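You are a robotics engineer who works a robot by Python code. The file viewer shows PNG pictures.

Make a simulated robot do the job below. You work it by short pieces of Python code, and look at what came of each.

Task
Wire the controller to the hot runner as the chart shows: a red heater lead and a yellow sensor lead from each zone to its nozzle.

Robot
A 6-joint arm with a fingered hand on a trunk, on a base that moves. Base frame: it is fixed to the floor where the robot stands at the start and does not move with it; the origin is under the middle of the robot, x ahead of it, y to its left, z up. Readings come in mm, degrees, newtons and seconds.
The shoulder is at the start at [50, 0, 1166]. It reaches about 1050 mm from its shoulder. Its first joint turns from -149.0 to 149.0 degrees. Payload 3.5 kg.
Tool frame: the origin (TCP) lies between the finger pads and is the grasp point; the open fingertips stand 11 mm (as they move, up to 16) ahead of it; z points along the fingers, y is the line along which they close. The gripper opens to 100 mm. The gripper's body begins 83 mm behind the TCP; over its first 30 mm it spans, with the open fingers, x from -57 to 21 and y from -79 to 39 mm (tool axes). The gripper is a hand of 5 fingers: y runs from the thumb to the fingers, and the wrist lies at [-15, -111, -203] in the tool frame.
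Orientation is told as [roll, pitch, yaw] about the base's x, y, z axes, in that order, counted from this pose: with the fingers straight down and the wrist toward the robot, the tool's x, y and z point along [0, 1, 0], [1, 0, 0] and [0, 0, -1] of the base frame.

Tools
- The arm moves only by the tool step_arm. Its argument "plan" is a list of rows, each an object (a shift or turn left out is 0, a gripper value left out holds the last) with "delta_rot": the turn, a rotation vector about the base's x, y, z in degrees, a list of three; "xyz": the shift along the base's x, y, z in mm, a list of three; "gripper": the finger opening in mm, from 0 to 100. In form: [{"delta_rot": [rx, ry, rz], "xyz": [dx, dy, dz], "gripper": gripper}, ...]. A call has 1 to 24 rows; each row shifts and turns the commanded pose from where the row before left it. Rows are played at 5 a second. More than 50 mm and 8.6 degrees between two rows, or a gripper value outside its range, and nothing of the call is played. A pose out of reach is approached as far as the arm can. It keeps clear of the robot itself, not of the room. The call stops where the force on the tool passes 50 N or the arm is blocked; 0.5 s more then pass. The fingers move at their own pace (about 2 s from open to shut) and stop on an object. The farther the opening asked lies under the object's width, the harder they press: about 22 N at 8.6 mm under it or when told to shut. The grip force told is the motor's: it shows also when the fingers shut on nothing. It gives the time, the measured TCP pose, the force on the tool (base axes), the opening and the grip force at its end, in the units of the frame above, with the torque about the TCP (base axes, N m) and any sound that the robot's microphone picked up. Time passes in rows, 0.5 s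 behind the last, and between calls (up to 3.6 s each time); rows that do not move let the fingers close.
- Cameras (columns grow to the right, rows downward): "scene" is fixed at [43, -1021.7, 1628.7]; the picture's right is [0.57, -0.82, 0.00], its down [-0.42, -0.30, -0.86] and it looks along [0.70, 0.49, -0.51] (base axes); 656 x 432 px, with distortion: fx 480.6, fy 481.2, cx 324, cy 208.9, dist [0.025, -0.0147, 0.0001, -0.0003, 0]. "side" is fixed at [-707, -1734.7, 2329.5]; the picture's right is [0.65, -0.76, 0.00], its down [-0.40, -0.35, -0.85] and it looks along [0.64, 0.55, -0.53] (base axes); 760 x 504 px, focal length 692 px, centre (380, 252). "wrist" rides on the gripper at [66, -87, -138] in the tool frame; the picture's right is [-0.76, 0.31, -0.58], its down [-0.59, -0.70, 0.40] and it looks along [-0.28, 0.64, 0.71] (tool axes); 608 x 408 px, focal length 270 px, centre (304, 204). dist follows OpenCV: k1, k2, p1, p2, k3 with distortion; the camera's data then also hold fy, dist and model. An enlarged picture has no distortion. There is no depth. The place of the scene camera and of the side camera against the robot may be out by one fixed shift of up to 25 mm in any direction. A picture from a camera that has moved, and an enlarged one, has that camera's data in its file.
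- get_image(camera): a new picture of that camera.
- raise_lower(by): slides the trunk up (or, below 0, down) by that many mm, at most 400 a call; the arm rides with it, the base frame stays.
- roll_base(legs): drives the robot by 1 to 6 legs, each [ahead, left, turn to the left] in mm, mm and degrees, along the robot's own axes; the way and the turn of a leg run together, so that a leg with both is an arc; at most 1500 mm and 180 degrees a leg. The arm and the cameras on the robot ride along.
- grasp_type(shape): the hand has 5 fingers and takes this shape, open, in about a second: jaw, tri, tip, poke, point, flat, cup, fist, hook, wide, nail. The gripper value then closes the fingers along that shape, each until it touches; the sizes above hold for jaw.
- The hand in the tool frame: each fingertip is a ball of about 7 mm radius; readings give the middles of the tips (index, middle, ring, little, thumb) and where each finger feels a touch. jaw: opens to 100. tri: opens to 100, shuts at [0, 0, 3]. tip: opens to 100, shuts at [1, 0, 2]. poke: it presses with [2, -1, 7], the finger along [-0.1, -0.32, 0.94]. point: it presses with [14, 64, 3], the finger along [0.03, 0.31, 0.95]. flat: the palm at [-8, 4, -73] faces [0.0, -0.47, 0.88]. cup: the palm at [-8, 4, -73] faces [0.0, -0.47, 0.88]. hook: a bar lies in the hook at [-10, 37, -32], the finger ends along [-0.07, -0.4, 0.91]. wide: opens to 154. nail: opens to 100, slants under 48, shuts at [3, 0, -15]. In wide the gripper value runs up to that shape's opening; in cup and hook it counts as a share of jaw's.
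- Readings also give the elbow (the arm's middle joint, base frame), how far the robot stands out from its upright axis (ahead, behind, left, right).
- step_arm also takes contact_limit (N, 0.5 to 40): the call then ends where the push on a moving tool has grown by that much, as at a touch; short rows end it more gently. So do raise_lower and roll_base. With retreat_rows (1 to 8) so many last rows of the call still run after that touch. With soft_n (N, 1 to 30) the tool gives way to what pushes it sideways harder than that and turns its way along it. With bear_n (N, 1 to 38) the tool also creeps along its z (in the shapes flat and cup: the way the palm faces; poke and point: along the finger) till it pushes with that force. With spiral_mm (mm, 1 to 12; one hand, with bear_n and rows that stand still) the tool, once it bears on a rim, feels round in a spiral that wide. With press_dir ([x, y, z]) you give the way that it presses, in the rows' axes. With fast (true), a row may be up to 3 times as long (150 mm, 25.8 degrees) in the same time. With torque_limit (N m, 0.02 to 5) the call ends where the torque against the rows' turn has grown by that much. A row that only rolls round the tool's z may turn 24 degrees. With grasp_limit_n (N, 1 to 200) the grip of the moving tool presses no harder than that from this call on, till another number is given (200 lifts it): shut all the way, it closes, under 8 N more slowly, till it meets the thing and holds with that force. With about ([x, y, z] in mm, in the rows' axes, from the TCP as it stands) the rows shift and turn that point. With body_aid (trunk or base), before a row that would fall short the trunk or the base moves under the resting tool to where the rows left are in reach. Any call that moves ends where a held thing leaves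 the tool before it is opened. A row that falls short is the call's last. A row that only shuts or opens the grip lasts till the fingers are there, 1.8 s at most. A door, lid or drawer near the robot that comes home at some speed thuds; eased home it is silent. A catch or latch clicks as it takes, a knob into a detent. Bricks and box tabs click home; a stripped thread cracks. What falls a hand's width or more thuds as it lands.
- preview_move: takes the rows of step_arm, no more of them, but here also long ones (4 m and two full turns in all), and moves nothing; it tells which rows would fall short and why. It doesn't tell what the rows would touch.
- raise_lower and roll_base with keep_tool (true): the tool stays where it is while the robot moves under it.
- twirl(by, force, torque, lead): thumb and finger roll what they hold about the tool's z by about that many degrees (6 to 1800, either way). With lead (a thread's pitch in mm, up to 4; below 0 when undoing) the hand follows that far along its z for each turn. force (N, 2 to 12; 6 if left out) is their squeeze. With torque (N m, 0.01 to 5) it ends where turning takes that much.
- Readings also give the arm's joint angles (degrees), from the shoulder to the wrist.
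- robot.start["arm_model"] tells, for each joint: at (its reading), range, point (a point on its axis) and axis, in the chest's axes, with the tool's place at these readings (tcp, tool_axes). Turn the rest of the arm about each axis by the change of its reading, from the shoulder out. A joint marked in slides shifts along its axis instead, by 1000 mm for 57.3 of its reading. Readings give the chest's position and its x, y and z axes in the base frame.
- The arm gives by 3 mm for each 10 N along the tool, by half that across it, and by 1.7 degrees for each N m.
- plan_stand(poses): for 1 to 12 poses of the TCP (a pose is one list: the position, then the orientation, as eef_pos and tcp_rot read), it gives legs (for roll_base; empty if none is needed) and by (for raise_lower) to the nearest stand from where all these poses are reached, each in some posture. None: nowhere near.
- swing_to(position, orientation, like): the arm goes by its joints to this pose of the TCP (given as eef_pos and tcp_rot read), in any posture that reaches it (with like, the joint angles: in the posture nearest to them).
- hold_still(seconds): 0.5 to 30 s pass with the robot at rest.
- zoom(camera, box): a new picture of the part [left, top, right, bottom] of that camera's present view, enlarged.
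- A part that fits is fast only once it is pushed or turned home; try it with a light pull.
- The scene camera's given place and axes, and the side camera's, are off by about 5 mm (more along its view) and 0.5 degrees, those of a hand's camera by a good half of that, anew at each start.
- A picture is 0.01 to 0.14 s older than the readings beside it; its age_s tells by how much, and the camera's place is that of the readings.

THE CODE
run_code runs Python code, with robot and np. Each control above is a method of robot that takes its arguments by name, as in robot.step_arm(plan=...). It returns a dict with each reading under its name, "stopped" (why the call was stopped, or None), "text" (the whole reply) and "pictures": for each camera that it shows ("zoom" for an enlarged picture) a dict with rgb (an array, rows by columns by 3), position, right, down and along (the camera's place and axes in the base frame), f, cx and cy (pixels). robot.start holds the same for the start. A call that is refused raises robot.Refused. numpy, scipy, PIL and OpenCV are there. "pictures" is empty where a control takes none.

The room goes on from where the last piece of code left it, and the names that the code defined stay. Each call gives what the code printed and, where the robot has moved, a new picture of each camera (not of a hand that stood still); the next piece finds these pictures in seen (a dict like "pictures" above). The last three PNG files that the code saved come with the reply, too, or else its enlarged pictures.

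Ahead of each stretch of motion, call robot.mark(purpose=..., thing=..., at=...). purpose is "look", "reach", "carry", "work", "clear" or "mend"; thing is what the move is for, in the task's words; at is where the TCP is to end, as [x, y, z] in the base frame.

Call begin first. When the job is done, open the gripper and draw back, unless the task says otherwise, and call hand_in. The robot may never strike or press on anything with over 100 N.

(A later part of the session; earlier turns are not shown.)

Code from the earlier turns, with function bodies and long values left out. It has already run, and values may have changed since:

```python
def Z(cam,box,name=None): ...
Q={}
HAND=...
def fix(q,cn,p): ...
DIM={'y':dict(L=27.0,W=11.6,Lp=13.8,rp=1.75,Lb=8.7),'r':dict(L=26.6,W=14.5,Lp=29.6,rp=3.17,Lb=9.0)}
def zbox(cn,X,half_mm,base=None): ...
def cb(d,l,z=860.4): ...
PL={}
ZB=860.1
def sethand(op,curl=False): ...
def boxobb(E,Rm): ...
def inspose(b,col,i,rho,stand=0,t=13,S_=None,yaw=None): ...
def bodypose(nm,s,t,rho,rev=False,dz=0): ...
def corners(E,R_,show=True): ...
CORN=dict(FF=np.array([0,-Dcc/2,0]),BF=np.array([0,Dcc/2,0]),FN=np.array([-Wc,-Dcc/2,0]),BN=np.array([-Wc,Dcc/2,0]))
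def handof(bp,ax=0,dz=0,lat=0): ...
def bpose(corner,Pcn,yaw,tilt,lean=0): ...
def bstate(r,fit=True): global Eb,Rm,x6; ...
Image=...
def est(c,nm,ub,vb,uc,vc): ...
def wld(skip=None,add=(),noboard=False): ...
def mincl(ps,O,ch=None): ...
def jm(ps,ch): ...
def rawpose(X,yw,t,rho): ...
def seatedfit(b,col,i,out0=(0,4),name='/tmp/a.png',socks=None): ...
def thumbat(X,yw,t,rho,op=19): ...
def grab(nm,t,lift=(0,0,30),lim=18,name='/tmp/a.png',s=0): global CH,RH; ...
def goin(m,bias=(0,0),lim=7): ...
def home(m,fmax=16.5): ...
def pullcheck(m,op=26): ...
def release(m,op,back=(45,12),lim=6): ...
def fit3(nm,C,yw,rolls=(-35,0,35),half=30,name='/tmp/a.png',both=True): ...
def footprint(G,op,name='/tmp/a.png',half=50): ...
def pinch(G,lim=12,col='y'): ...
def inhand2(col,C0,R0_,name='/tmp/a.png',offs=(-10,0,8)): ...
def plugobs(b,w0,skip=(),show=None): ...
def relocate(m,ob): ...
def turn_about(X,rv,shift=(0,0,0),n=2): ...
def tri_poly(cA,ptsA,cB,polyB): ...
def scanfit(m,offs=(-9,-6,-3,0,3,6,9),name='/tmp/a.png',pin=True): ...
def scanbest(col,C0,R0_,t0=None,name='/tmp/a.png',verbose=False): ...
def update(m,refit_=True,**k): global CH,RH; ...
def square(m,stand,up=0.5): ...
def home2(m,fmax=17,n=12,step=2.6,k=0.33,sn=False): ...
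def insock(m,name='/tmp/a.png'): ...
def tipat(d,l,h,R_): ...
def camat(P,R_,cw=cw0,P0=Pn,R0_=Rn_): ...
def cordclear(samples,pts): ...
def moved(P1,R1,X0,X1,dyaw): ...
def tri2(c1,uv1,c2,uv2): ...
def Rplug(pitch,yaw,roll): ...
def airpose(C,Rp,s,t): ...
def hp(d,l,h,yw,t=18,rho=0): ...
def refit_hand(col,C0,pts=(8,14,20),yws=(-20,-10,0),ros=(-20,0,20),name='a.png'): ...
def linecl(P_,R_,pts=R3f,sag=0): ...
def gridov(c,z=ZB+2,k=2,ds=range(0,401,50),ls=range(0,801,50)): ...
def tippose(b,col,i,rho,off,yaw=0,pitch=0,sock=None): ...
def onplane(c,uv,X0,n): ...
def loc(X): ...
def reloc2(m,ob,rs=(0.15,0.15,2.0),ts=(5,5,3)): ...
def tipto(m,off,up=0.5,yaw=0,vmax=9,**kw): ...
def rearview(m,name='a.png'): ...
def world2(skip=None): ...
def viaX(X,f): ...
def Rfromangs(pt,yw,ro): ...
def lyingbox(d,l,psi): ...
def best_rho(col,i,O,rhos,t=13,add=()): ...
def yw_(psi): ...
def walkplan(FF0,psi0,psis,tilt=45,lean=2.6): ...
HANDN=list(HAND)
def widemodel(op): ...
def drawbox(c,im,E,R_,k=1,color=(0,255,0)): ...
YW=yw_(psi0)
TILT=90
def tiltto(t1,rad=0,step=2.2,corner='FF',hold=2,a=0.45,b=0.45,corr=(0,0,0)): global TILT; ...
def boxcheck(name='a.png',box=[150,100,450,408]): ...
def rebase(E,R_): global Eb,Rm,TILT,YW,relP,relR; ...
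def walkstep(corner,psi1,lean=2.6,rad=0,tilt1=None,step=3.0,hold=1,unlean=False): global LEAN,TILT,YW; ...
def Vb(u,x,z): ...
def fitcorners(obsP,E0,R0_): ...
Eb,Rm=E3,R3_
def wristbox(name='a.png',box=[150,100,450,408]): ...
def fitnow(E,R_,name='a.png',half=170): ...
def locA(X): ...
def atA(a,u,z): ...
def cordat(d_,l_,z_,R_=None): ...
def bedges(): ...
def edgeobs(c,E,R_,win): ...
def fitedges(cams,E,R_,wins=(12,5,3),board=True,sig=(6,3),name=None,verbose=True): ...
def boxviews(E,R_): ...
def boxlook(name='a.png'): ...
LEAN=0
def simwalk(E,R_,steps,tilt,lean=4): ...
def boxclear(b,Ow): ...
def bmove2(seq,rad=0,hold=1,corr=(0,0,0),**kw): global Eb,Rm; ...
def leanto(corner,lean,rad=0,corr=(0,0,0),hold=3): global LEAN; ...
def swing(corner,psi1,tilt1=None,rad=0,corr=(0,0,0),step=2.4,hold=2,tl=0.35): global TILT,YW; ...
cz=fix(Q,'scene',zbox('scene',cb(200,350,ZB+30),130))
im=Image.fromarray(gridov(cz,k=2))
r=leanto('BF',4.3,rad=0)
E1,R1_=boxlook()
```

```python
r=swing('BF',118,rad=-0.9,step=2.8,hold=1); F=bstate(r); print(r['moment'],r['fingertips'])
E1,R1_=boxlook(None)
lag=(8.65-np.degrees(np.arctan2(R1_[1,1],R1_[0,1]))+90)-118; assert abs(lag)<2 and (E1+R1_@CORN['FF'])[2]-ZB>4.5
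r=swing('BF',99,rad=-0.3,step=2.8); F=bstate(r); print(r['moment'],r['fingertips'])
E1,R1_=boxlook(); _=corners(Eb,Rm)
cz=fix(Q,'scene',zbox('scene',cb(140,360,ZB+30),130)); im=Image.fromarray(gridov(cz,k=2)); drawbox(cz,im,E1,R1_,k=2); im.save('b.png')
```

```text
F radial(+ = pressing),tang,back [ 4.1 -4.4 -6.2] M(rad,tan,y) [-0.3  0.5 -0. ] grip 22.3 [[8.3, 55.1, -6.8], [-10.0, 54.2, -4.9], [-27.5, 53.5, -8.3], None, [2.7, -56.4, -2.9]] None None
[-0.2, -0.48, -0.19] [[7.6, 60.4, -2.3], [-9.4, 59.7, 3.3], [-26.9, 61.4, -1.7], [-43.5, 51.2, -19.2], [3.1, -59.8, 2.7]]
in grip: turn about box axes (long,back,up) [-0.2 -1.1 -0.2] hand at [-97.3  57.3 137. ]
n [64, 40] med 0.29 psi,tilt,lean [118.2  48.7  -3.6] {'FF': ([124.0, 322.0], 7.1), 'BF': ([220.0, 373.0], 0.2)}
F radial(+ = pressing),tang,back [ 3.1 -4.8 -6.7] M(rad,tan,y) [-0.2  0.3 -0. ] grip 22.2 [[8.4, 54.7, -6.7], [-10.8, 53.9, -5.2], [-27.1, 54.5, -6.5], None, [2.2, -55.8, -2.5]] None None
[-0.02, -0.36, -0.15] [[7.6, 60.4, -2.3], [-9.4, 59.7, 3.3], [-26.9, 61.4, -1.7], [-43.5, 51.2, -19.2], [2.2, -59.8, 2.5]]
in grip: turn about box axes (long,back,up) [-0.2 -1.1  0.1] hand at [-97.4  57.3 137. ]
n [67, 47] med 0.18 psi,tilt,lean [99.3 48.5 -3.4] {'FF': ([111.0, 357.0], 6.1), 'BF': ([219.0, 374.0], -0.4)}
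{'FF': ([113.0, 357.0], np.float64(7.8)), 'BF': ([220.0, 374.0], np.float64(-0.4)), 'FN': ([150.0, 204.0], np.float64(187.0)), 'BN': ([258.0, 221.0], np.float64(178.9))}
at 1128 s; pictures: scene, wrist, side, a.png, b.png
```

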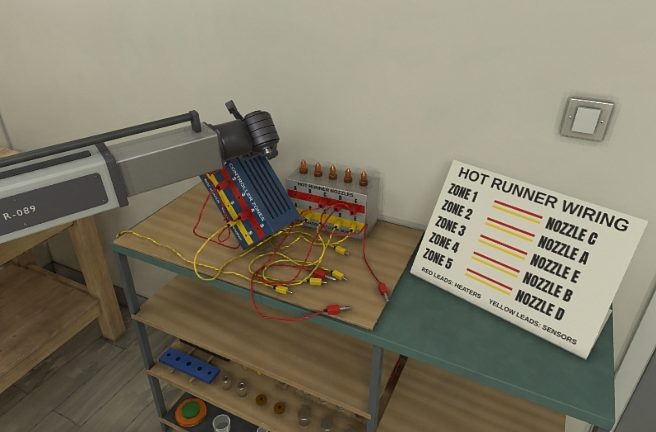

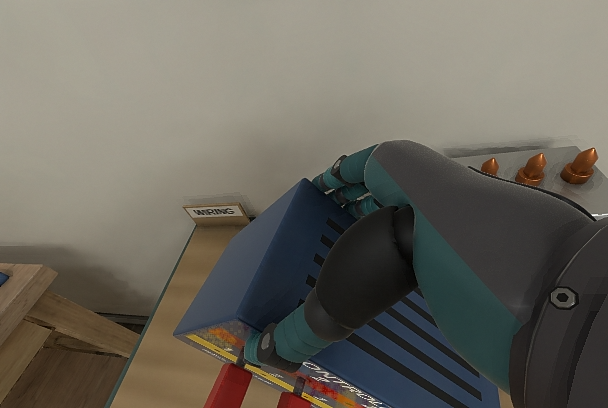

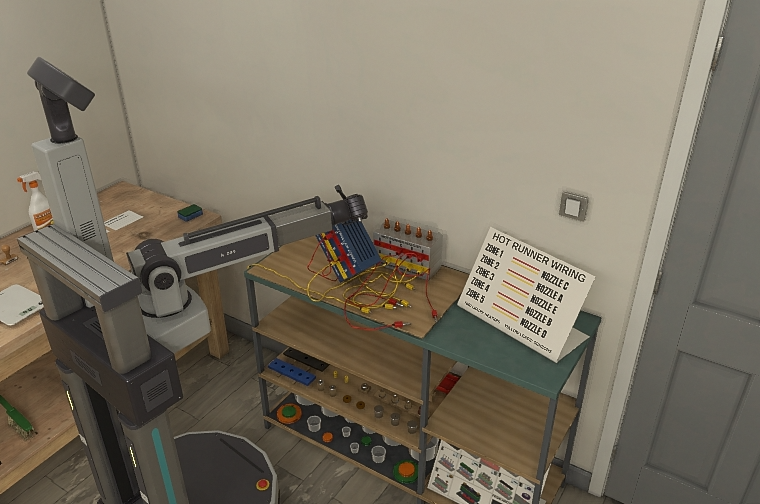

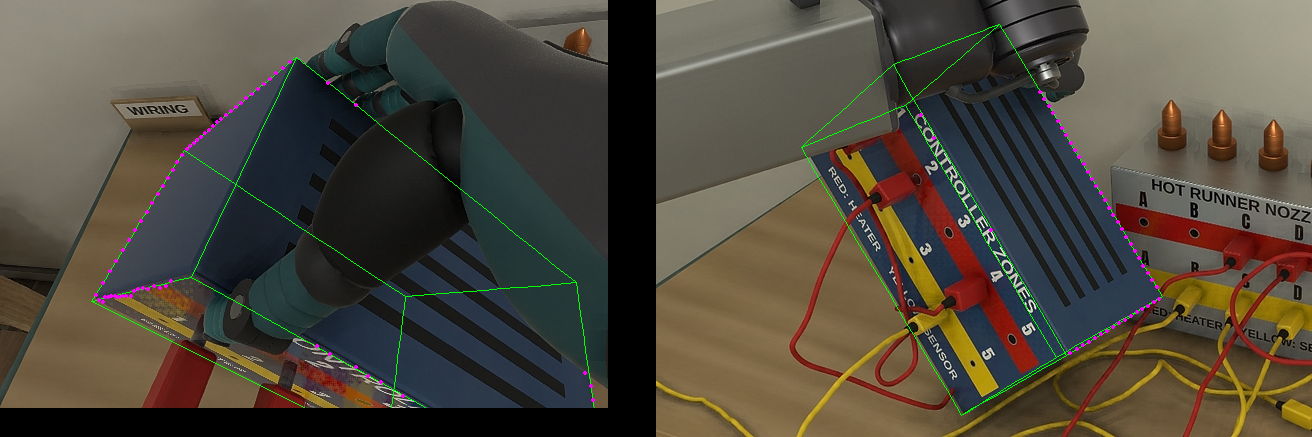

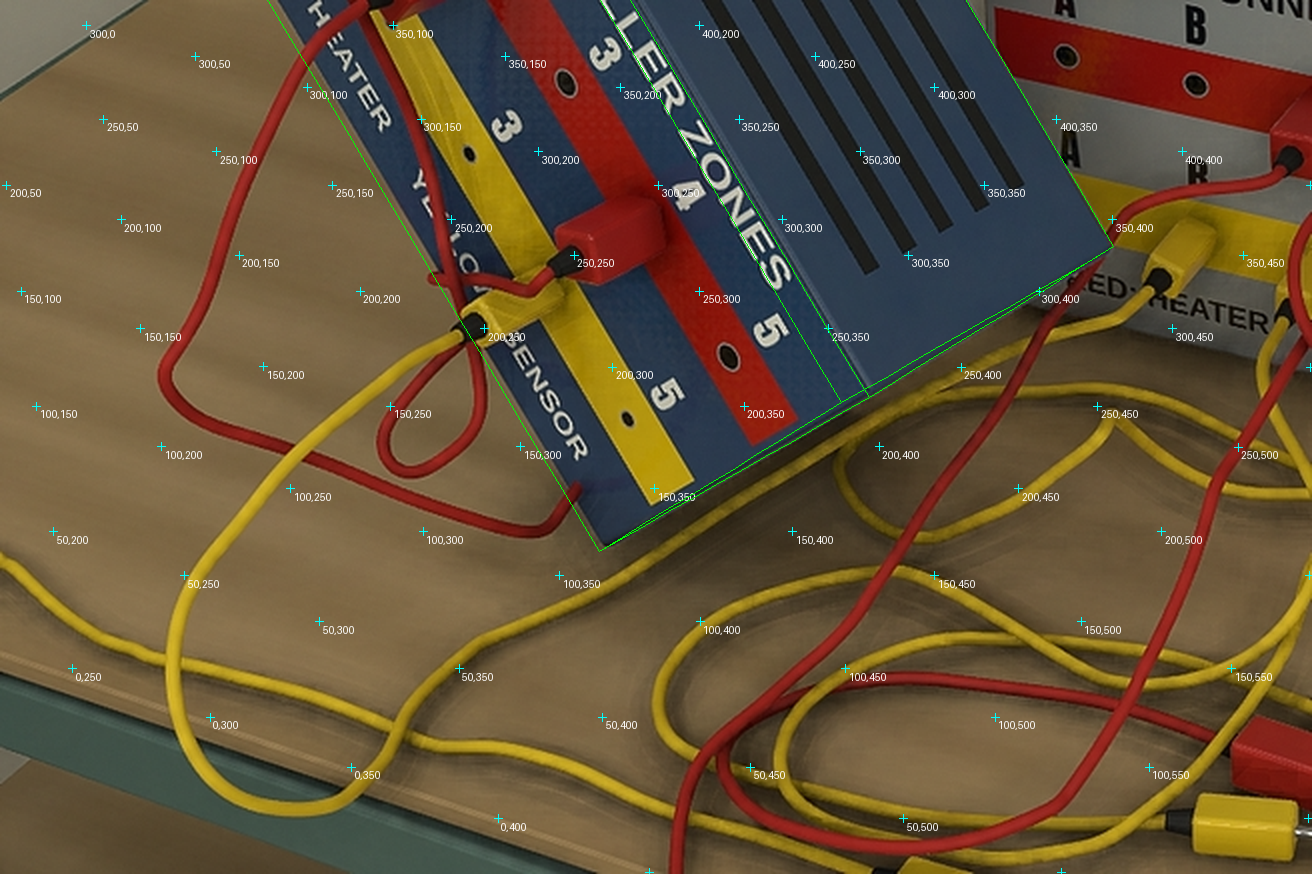

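```python
r=swing('BF',87,tilt1=43,rad=0.0,step=2.4,hold=1); F=bstate(r); print(r['moment'],r['fingertips'])
E1,R1_=boxlook(None); _=corners(Eb,Rm)
cz=fix(Q,'scene',zbox('scene',cb(125,385,ZB+20),80)); im=Image.fromarray(gridov(cz,k=2)); drawbox(cz,im,E1,R1_,k=2); im.save('b.png')
```

```text
F radial(+ = pressing),tang,back [ 4. -7. -7.] M(rad,tan,y) [-0.3  0.5 -0.1] grip 21.9 [[7.9, 54.8, -7.3], [-9.4, 53.8, -5.3], [-26.8, 54.4, -8.2], None, [2.0, -54.6, -3.6]] None None
[0.05, -0.54, -0.16] [[7.6, 60.4, -2.3], [-9.4, 59.7, 3.3], [-26.3, 62.1, -1.9], [-43.5, 51.2, -19.2], [3.0, -59.6, 2.7]]
in grip: turn about box axes (long,back,up) [ 0.  -1.9  0.2] hand at [-96.8  57.4 137.4]
n [68, 46] med 0.23 psi,tilt,lean [87.1 41.8 -3.2] {'FF': ([109.0, 380.0], 5.7), 'BF': ([218.0, 375.0], -0.4)}
{'FF': ([111.0, 379.0], np.float64(7.8)), 'BF': ([220.0, 374.0], np.float64(-0.4)), 'FN': ([115.0, 205.0], np.float64(169.8)), 'BN': ([223.0, 199.0], np.float64(161.6))}
at 1129 s; pictures: scene, wrist, side, b.png
```

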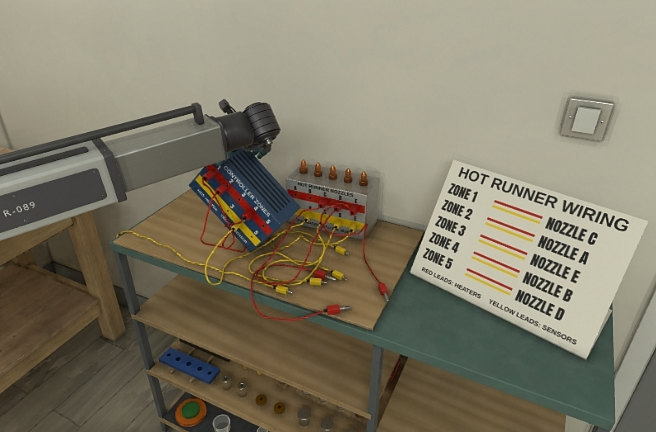

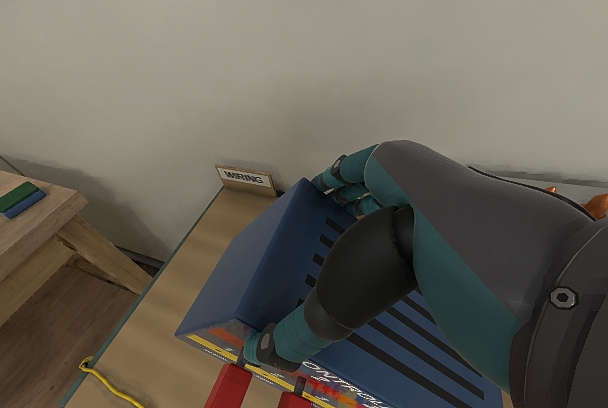

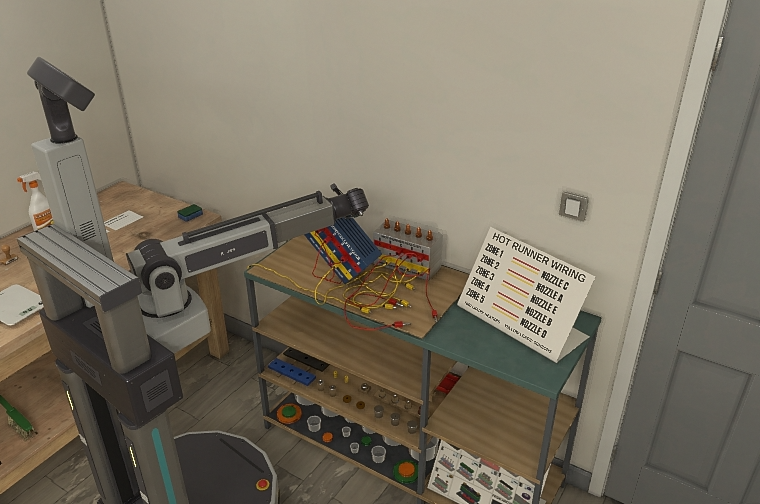

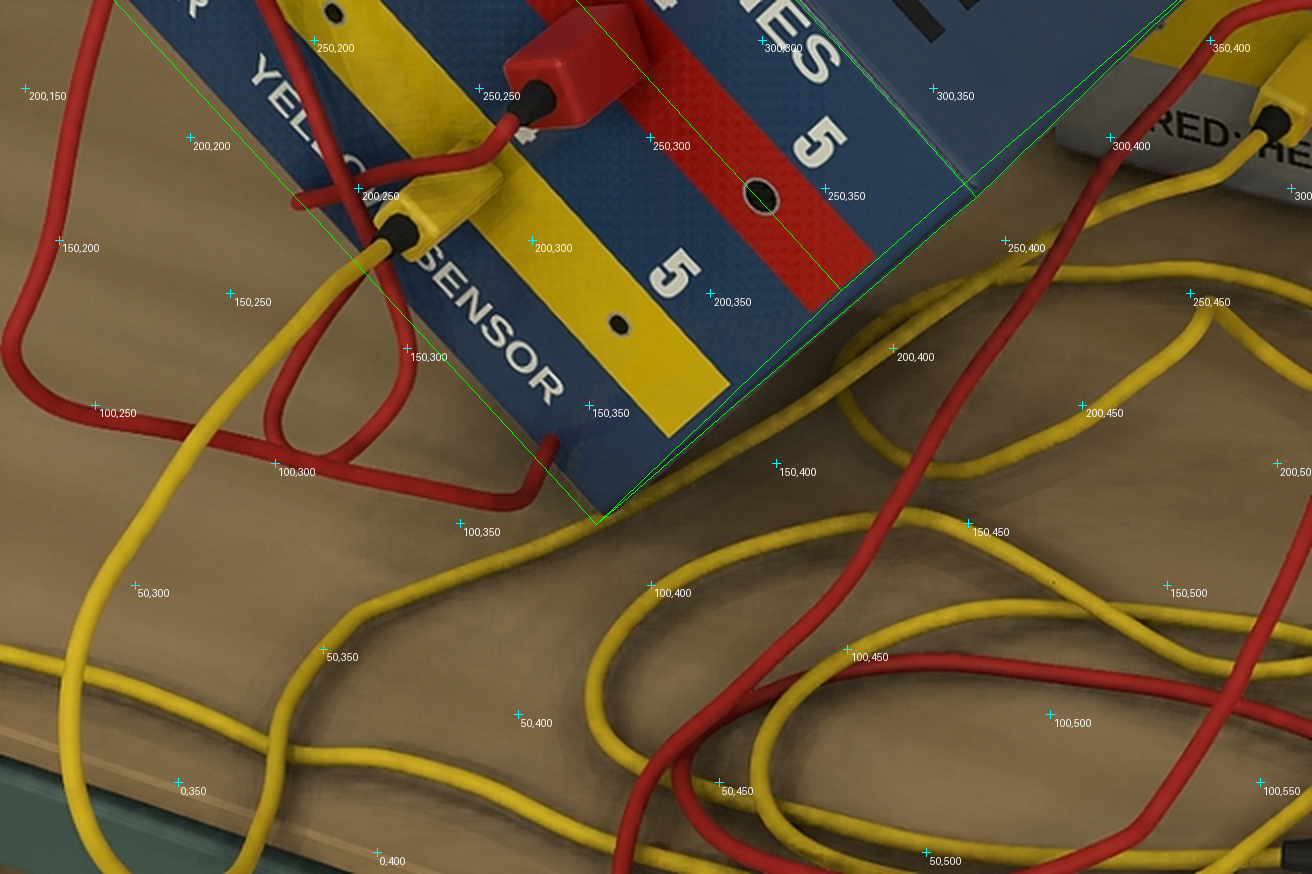

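```python
HW=list(HAND); HAND[:]=HANDN
ch=np.array([86,-139,1213.]); ch2=np.array([121,-288,1213.])
def Oat(d,l,psi,add=()):
    O_={k:v for k,v in wld(add=add).items() if k[0]!='c' and k[:2] not in('Lr','Ry','Rr')}; O_['c']=boxobb(*lyingbox(d,l,psi)); return O_
for psi in (78,85,91):
    for col,i,add in (('y',0,()),('r',0,(('h','y',0),)),('r',1,(('h','y',0),('h','r',0)))):
        O_=Oat(218,375,psi,add); sethand(DIM[col]['W'],True); best=[]
        for c_ in (ch,ch2):
          for t in (4,8,13):
            for rho in range(-8,30,2):
                ps=[inspose('h',col,i,rho,st,t=t) for st in (DIM[col]['Lp']+6,DIM[col]['Lp']/2,0)]; m_=mincl(ps,O_,c_); best.append((m_,t,rho,int(c_[1]),jm(ps,c_)))
        best.sort(key=lambda x:-x[0][0]); print(psi,col,i,best[0],[b for b in best if b[1]==8][0],[b for b in best if b[1]==13][0])
HAND[:]=HW
```

```text
78 y 0 ((3.0, 'hy1', 3), 8, 14, -139, 12) ((3.0, 'hy1', 3), 8, 14, -139, 12) ((1.8, 'hy1', 3), 13, 16, -139, 16)
78 r 0 ((7.2, 'h', 3), 13, 16, -139, 17) ((7.0, 'c', 2), 8, 12, -139, 14) ((7.2, 'h', 3), 13, 16, -139, 17)
78 r 1 ((1.6, 'hr2', 3), 4, 10, -139, 7) ((1.3, 'hr0', 1), 8, 10, -139, 10) ((0.7, 'hr0', 1), 13, 10, -139, 15)
85 y 0 ((3.0, 'hy1', 3), 8, 14, -139, 12) ((3.0, 'hy1', 3), 8, 14, -139, 12) ((1.8, 'hy1', 3), 13, 16, -139, 16)
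85 r 0 ((7.2, 'h', 3), 13, 16, -139, 17) ((7.0, 'c', 2), 8, 12, -139, 14) ((7.2, 'h', 3), 13, 16, -139, 17)
85 r 1 ((1.6, 'hr2', 3), 4, 10, -139, 7) ((1.3, 'hr0', 1), 8, 10, -139, 10) ((0.7, 'hr0', 1), 13, 10, -139, 15)
91 y 0 ((3.0, 'hy1', 3), 8, 14, -139, 12) ((3.0, 'hy1', 3), 8, 14, -139, 12) ((1.8, 'hy1', 3), 13, 16, -139, 16)
91 r 0 ((7.2, 'h', 3), 13, 16, -139, 17) ((7.0, 'c', 2), 8, 12, -139, 14) ((7.2, 'h', 3), 13, 16, -139, 17)
91 r 1 ((1.6, 'hr2', 3), 4, 10, -139, 7) ((1.3, 'hr0', 1), 8, 10, -139, 10) ((0.7, 'hr0', 1), 13, 10, -139, 15)
at 1129 s; pictures: none, as the robot has not moved
```

```python
HAND[:]=HANDN; sethand(25)
for psi in (78,85,91):
  O_={k:v for k,v in Oat(218,375,psi).items() if k!='board'}
  for (d_,l_,yw) in ((286,200,80),(275,195,85),(295,205,72)):
    PL['Lr4']=(cb(d_,l_,ZB+8),yw); out=[]
    for rho in (0,8,14,20):
        best=max((mincl([bodypose('Lr4',-5,t,rho)],O_,ch),t) for t in (0,6,13)); out.append((rho,best))
    print(psi,(d_,l_,yw),out)
HAND[:]=HW
cs=fix(Q,'side',zbox('side',cb(270,220,ZB+20),200)); Image.fromarray(gridov(cs,k=2)).save('a.png')
cw=fix(Q,'wrist',Z('wrist',[40,160,300,408])); Image.fromarray(gridov(cw,k=2)).save('b.png')
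```

```text
78 (286, 200, 80) [(0, ((-13.1, 'c', 14), 0)), (8, ((8.0, 'c', 14), 0)), (14, ((23.5, 'c', 14), 0)), (20, ((38.1, 'c', 14), 0))]
78 (275, 195, 85) [(0, ((-22.6, 'c', 14), 0)), (8, ((-1.3, 'c', 14), 0)), (14, ((14.5, 'c', 14), 0)), (20, ((29.6, 'c', 14), 0))]
78 (295, 205, 72) [(0, ((-2.4, 'c', 14), 0)), (8, ((16.9, 'c', 14), 0)), (14, ((31.3, 'c', 14), 0)), (20, ((39.1, 'c', 17), 0))]
85 (286, 200, 80) [(0, ((-31.3, 'c', 14), 0)), (8, ((-10.4, 'c', 14), 0)), (14, ((5.2, 'c', 14), 0)), (20, ((20.2, 'c', 14), 0))]
85 (275, 195, 85) [(0, ((-39.6, 'c', 14), 0)), (8, ((-19.6, 'c', 14), 0)), (14, ((-3.9, 'c', 14), 0)), (20, ((11.3, 'c', 14), 0))]
85 (295, 205, 72) [(0, ((-22.5, 'c', 14), 0)), (8, ((-2.2, 'c', 14), 0)), (14, ((12.8, 'c', 14), 0)), (20, ((26.9, 'c', 14), 0))]
91 (286, 200, 80) [(0, ((-43.1, 'c', 14), 0)), (8, ((-26.1, 'c', 14), 0)), (14, ((-10.7, 'c', 14), 0)), (20, ((4.4, 'c', 14), 0))]
91 (275, 195, 85) [(0, ((-43.1, 'c', 14), 0)), (8, ((-34.0, 'c', 14), 0)), (14, ((-19.7, 'c', 14), 0)), (20, ((-4.5, 'c', 14), 0))]
91 (295, 205, 72) [(0, ((-37.4, 'c', 14), 0)), (8, ((-18.4, 'c', 14), 0)), (14, ((-3.4, 'c', 14), 0)), (20, ((11.1, 'c', 14), 0))]
at 1129 s; pictures: a.png, b.png
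```

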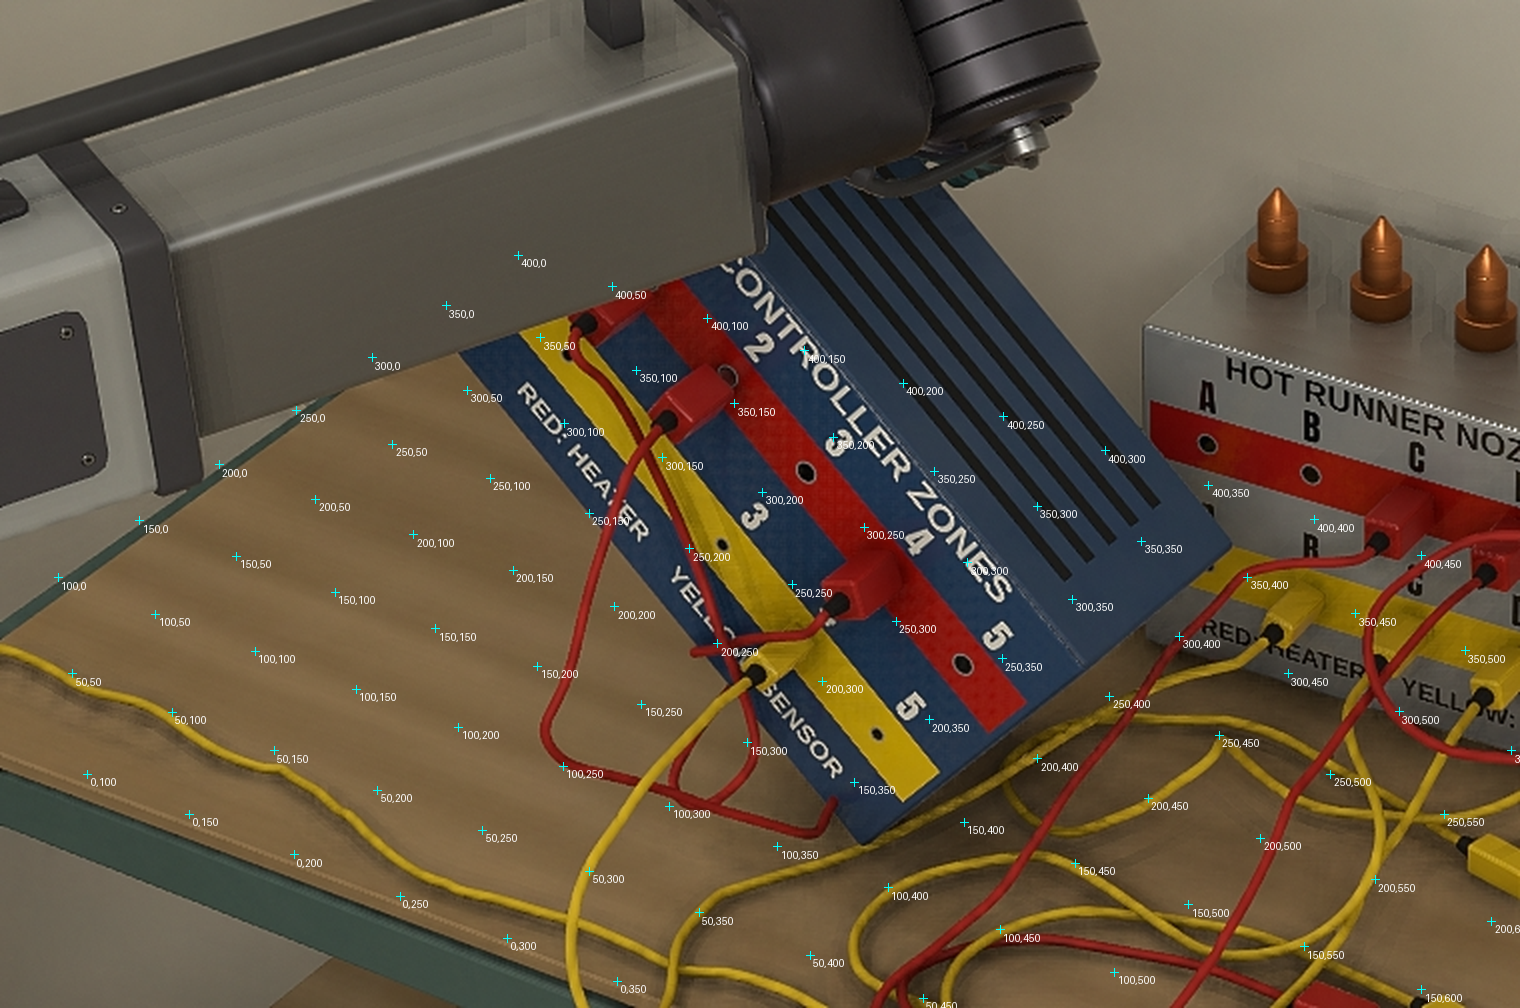

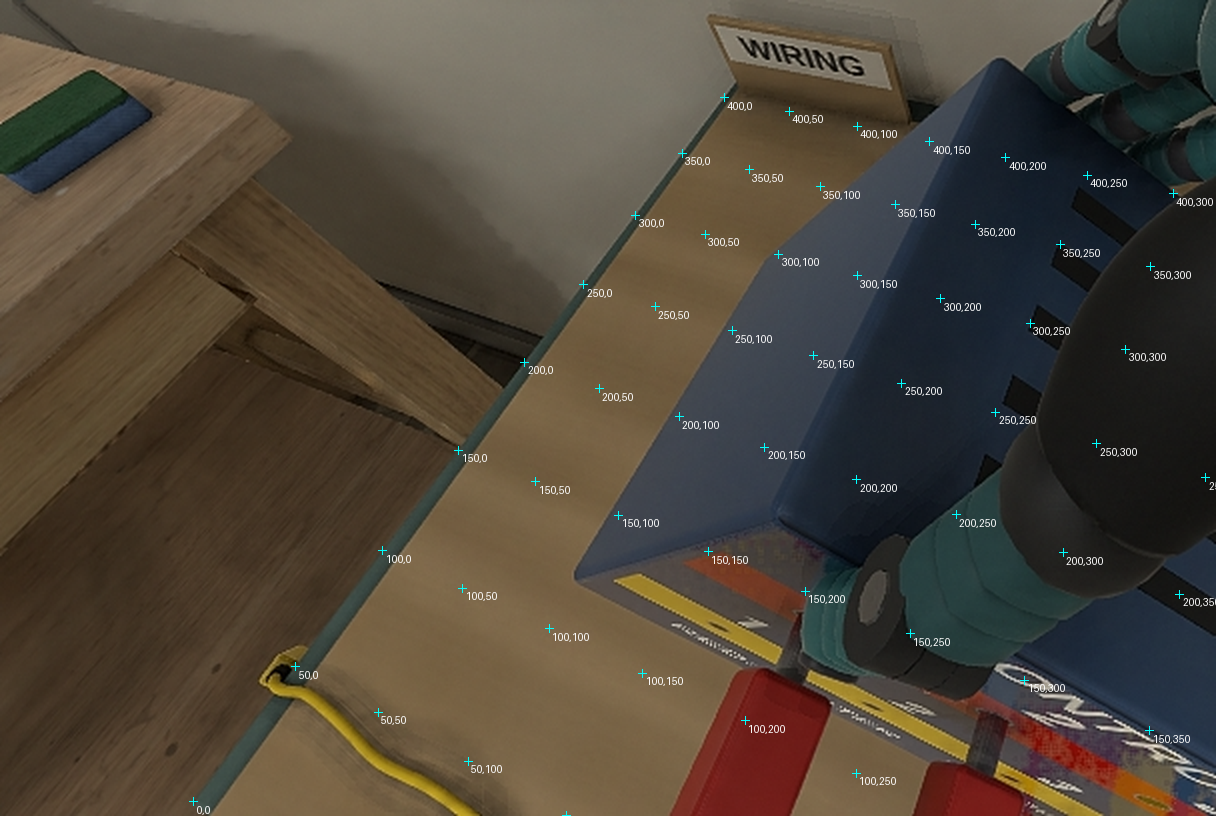

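```python
robot.mark(purpose='mend',thing='controller (keep its corner off the yellow lead)',at=[float(x) for x in handof(bpose('BF',Eb+Rm@CORN['BF'],yw_(92.5),0))[0]])
r=swing('BF',92.5,rad=0.0,step=2.0,hold=1); F=bstate(r)
E1,R1_=boxlook(None)
cz=fix(Q,'scene',zbox('scene',cb(125,365,ZB+20),80)); im=Image.fromarray(gridov(cz,k=2)); im.save('b.png')
```

```text
F radial(+ = pressing),tang,back [ 4.2 -6.8 -6.6] M(rad,tan,y) [-0.3  0.4  0. ] grip 21.7 [[8.6, 55.3, -5.7], [-10.3, 54.2, -4.6], [-25.6, 54.8, -7.2], None, [3.1, -55.0, -3.0]] None None
in grip: turn about box axes (long,back,up) [-0.4 -2.   0.1] hand at [-97.   57.  137.5]
n [64, 33] med 0.2 psi,tilt,lean [92.2 41.5 -3.9] {'FF': ([109.0, 370.0], 6.1), 'BF': ([218.0, 374.0], -1.3)}
at 1131 s; pictures: scene, wrist, side, b.png
```

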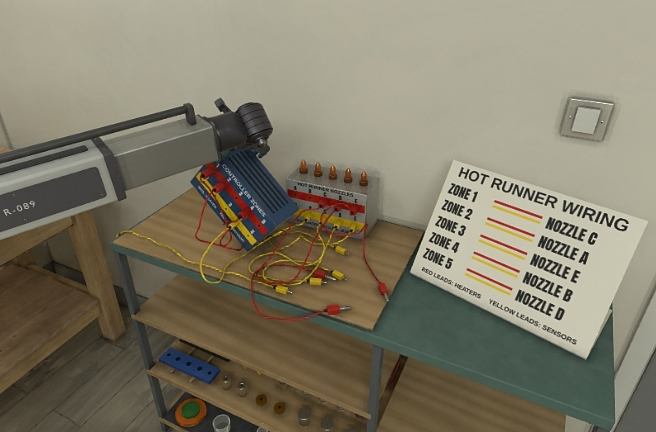

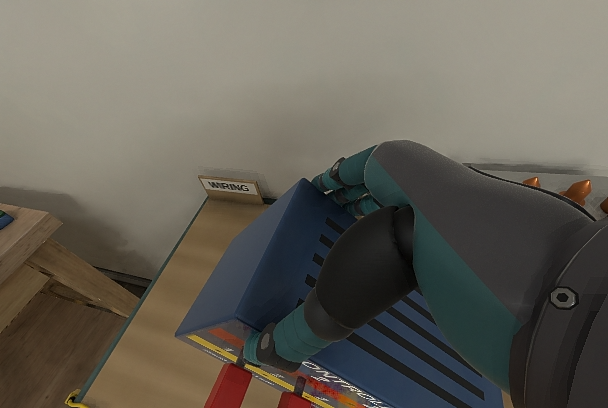

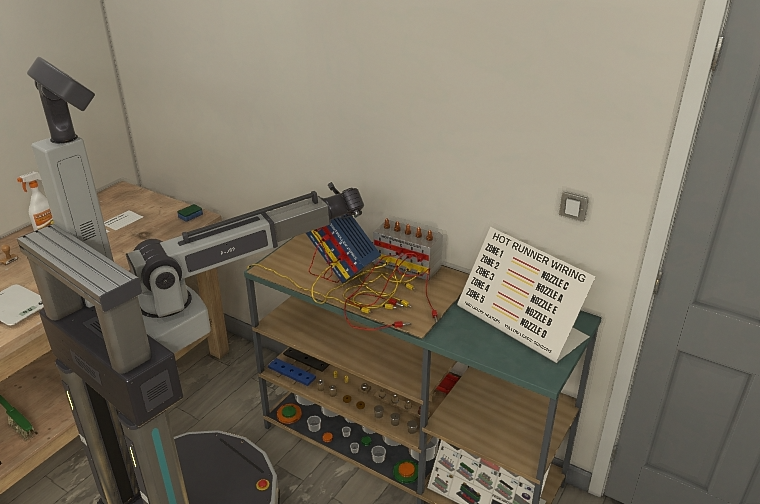

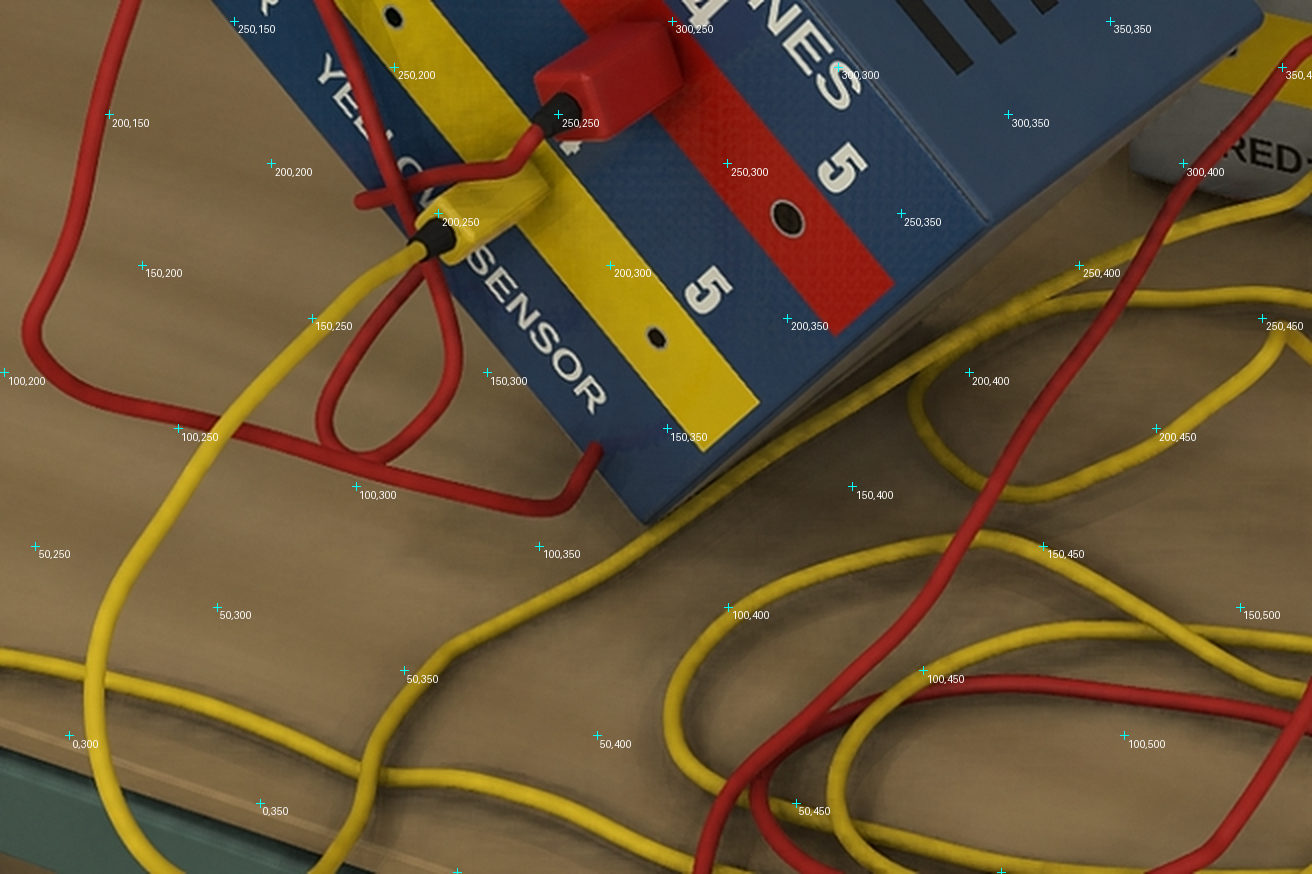

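```python
Pp=Eb+Rm@CORN['BF']; y1=yw_(93.5)
seq=[bpose('BF',Pp,YW+(y1-YW)*min(1,f*2),TILT,LEAN*(1-f)) for f in (0.25,0.55,0.82,1.0)]
r=bmove2(seq,hold=2); YW=y1; LEAN=0; F=bstate(r)
E1,R1_=boxlook(None)
cz=fix(Q,'scene',zbox('scene',cb(112,365,ZB+10),45)); im=Image.fromarray(gridov(cz,k=2)); im.save('b.png')
```

```text
F radial(+ = pressing),tang,back [ 6.3 -7.5  0.2] M(rad,tan,y) [-0.   0.3  0. ] grip 22.1 [[9.1, 55.0, -5.4], [-10.2, 54.9, -4.9], [-25.5, 55.8, -7.6], None, [3.6, -55.2, -2.1]] None None
in grip: turn about box axes (long,back,up) [-0.3 -2.3 -0. ] hand at [-96.5  56.6 137.8]
n [62, 29] med 0.23 psi,tilt,lean [93.2 41.5  0.1] {'FF': ([112.0, 368.0], -3.6), 'BF': ([221.0, 374.0], -3.5)}
at 1132 s; pictures: scene, wrist, side, b.png
```

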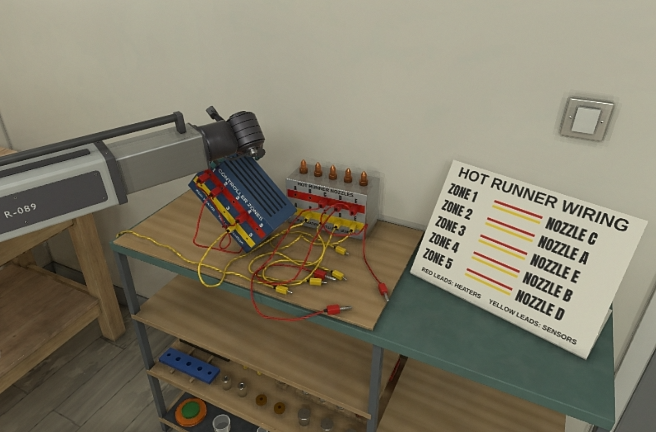

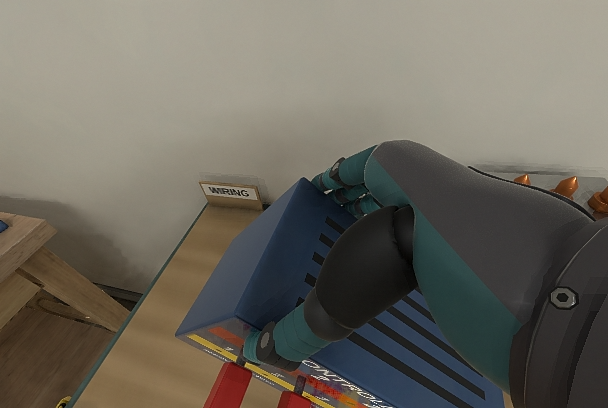

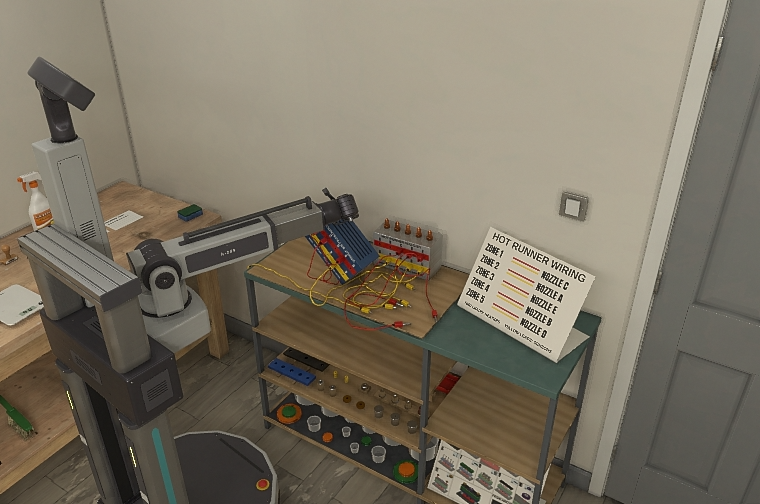

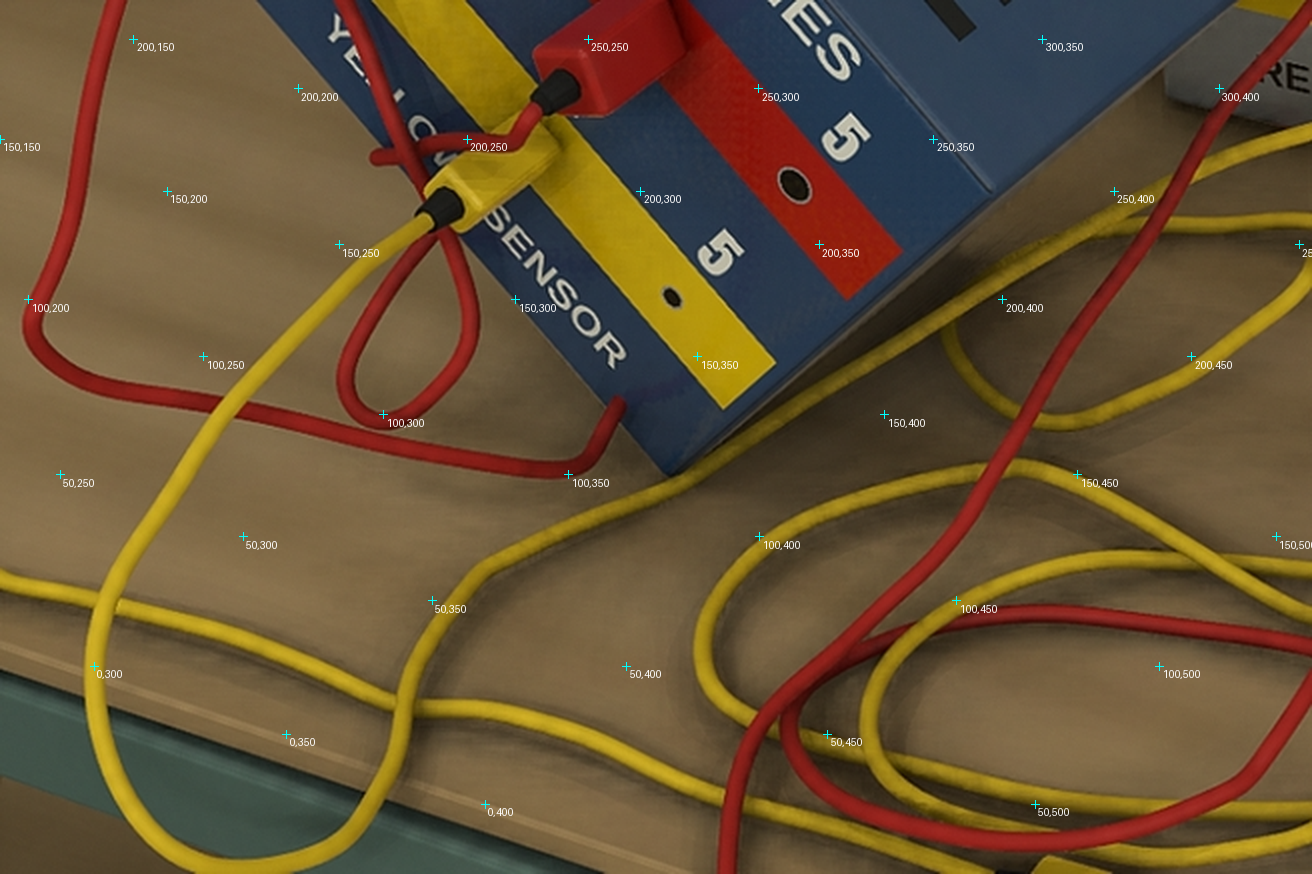

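```python
robot.mark(purpose='carry',thing='controller (set it down)',at=[float(x) for x in handof(bpose('BF',Eb+Rm@CORN['BF'],YW,0))[0]])
r=tiltto(14,rad=3.2,step=2.6,hold=1); F=bstate(r); print(r['fingertips'])
E1,R1_=boxlook(None)
cz=fix(Q,'scene',zbox('scene',cb(112,290,ZB+30),100)); im=Image.fromarray(gridov(cz,k=2)); drawbox(cz,im,*bpose('BF',Eb+Rm@CORN['BF'],YW,0),k=2); im.save('b.png')
```

```text
F radial(+ = pressing),tang,back [ -2.4 -16.4   0.5] M(rad,tan,y) [-0.2  0.2 -0. ] grip 22.1 [[8.0, 55.5, -4.8], [-9.9, 54.6, -4.4], [-26.4, 54.7, -7.0], None, [1.9, -55.2, -1.1]] None None
[[7.7, 61.0, -2.2], [-9.8, 60.5, 2.6], [-27.3, 61.7, -2.2], [-43.5, 51.2, -19.2], [1.8, -58.8, 3.1]]
in grip: turn about box axes (long,back,up) [-0.9 -3.8  0.3] hand at [-97.1  57.3 137.5]
n [58, 83] med 0.25 psi,tilt,lean [93.  10.8 -0.5] {'FF': ([109.0, 370.0], -1.6), 'BF': ([218.0, 376.0], -2.6)}
at 1135 s; pictures: scene, wrist, side, b.png
```

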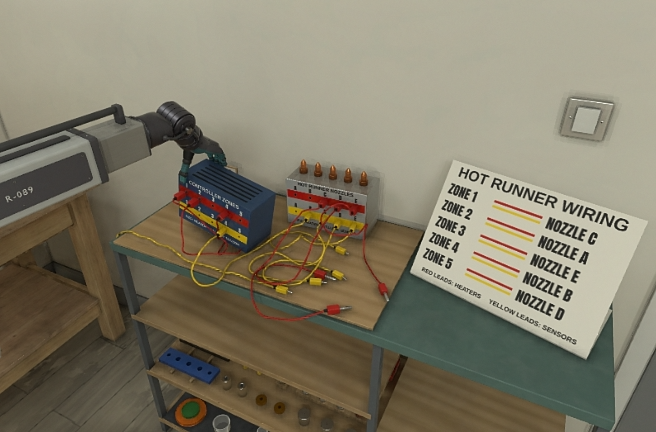

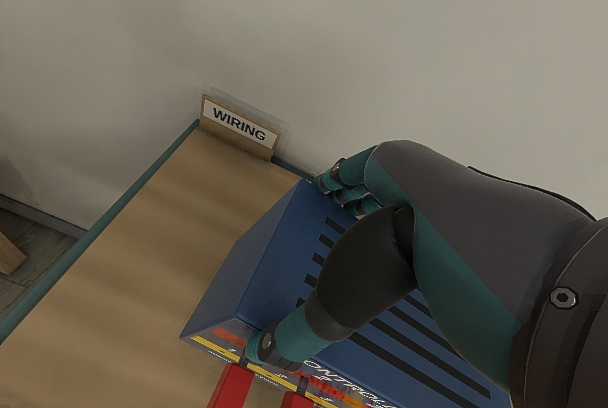

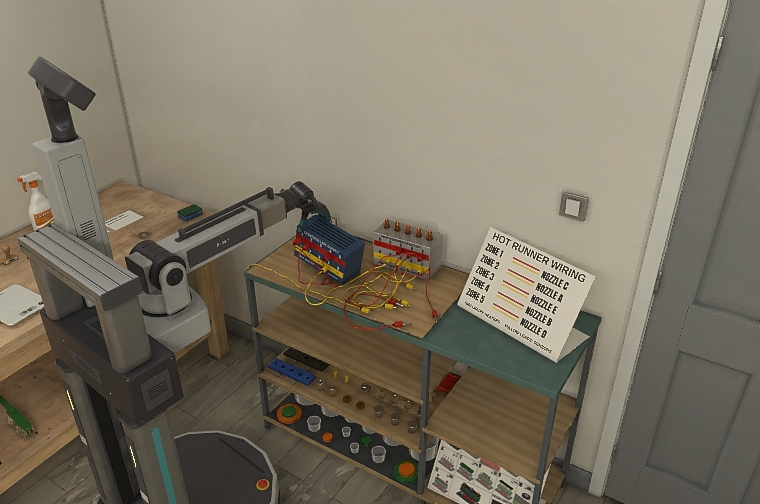

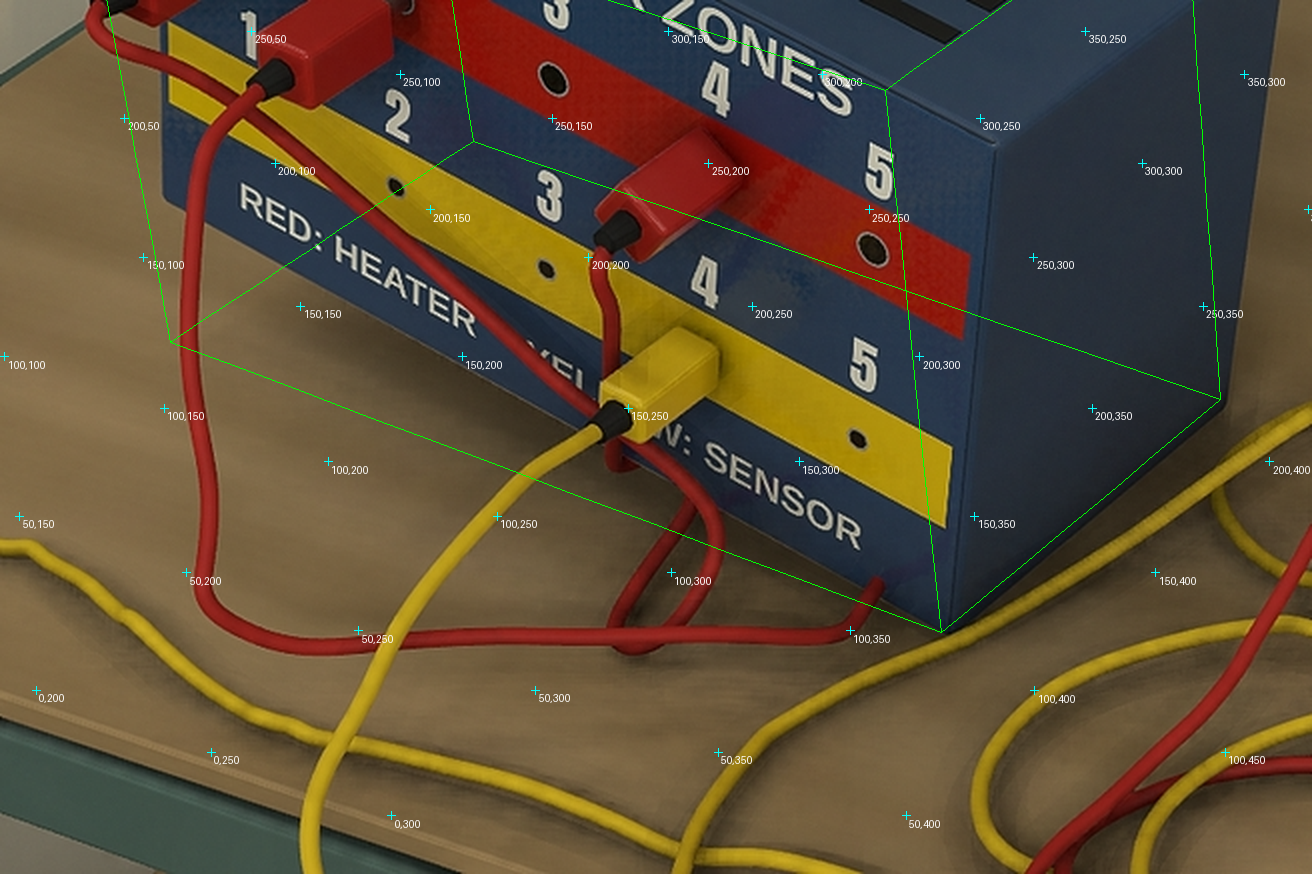

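```python
Pp=Eb+Rm@CORN['FF']
ts=[13,11,9,7.2,5.8,4.8,4.1,3.4,2.7,2.0]
r=bmove2([bpose('FF',Pp,YW,t) for t in ts],rad=-0.5,hold=1); TILT=ts[-1]; F=bstate(r)
E1,R1_=boxlook(None)
```

```text
F radial(+ = pressing),tang,back [ 4.  -4.8  3. ] M(rad,tan,y) [-0.   0.3 -0.1] grip 21.7 [[8.4, 57.0, -6.8], [-9.1, 56.2, -5.6], [-26.4, 55.0, -7.2], None, [3.0, -54.1, -0.7]] None None
in grip: turn about box axes (long,back,up) [-0.1 -3.7  0.4] hand at [-96.9  56.5 137.7]
n [45, 86] med 0.36 psi,tilt,lean [93.6 -1.5 -0.8] {'FF': ([107.0, 370.0], 5.5), 'BF': ([216.0, 377.0], 4.0)}
at 1138 s; pictures: scene, wrist, side, 2676_zoom.png, 2678_zoom.png
```

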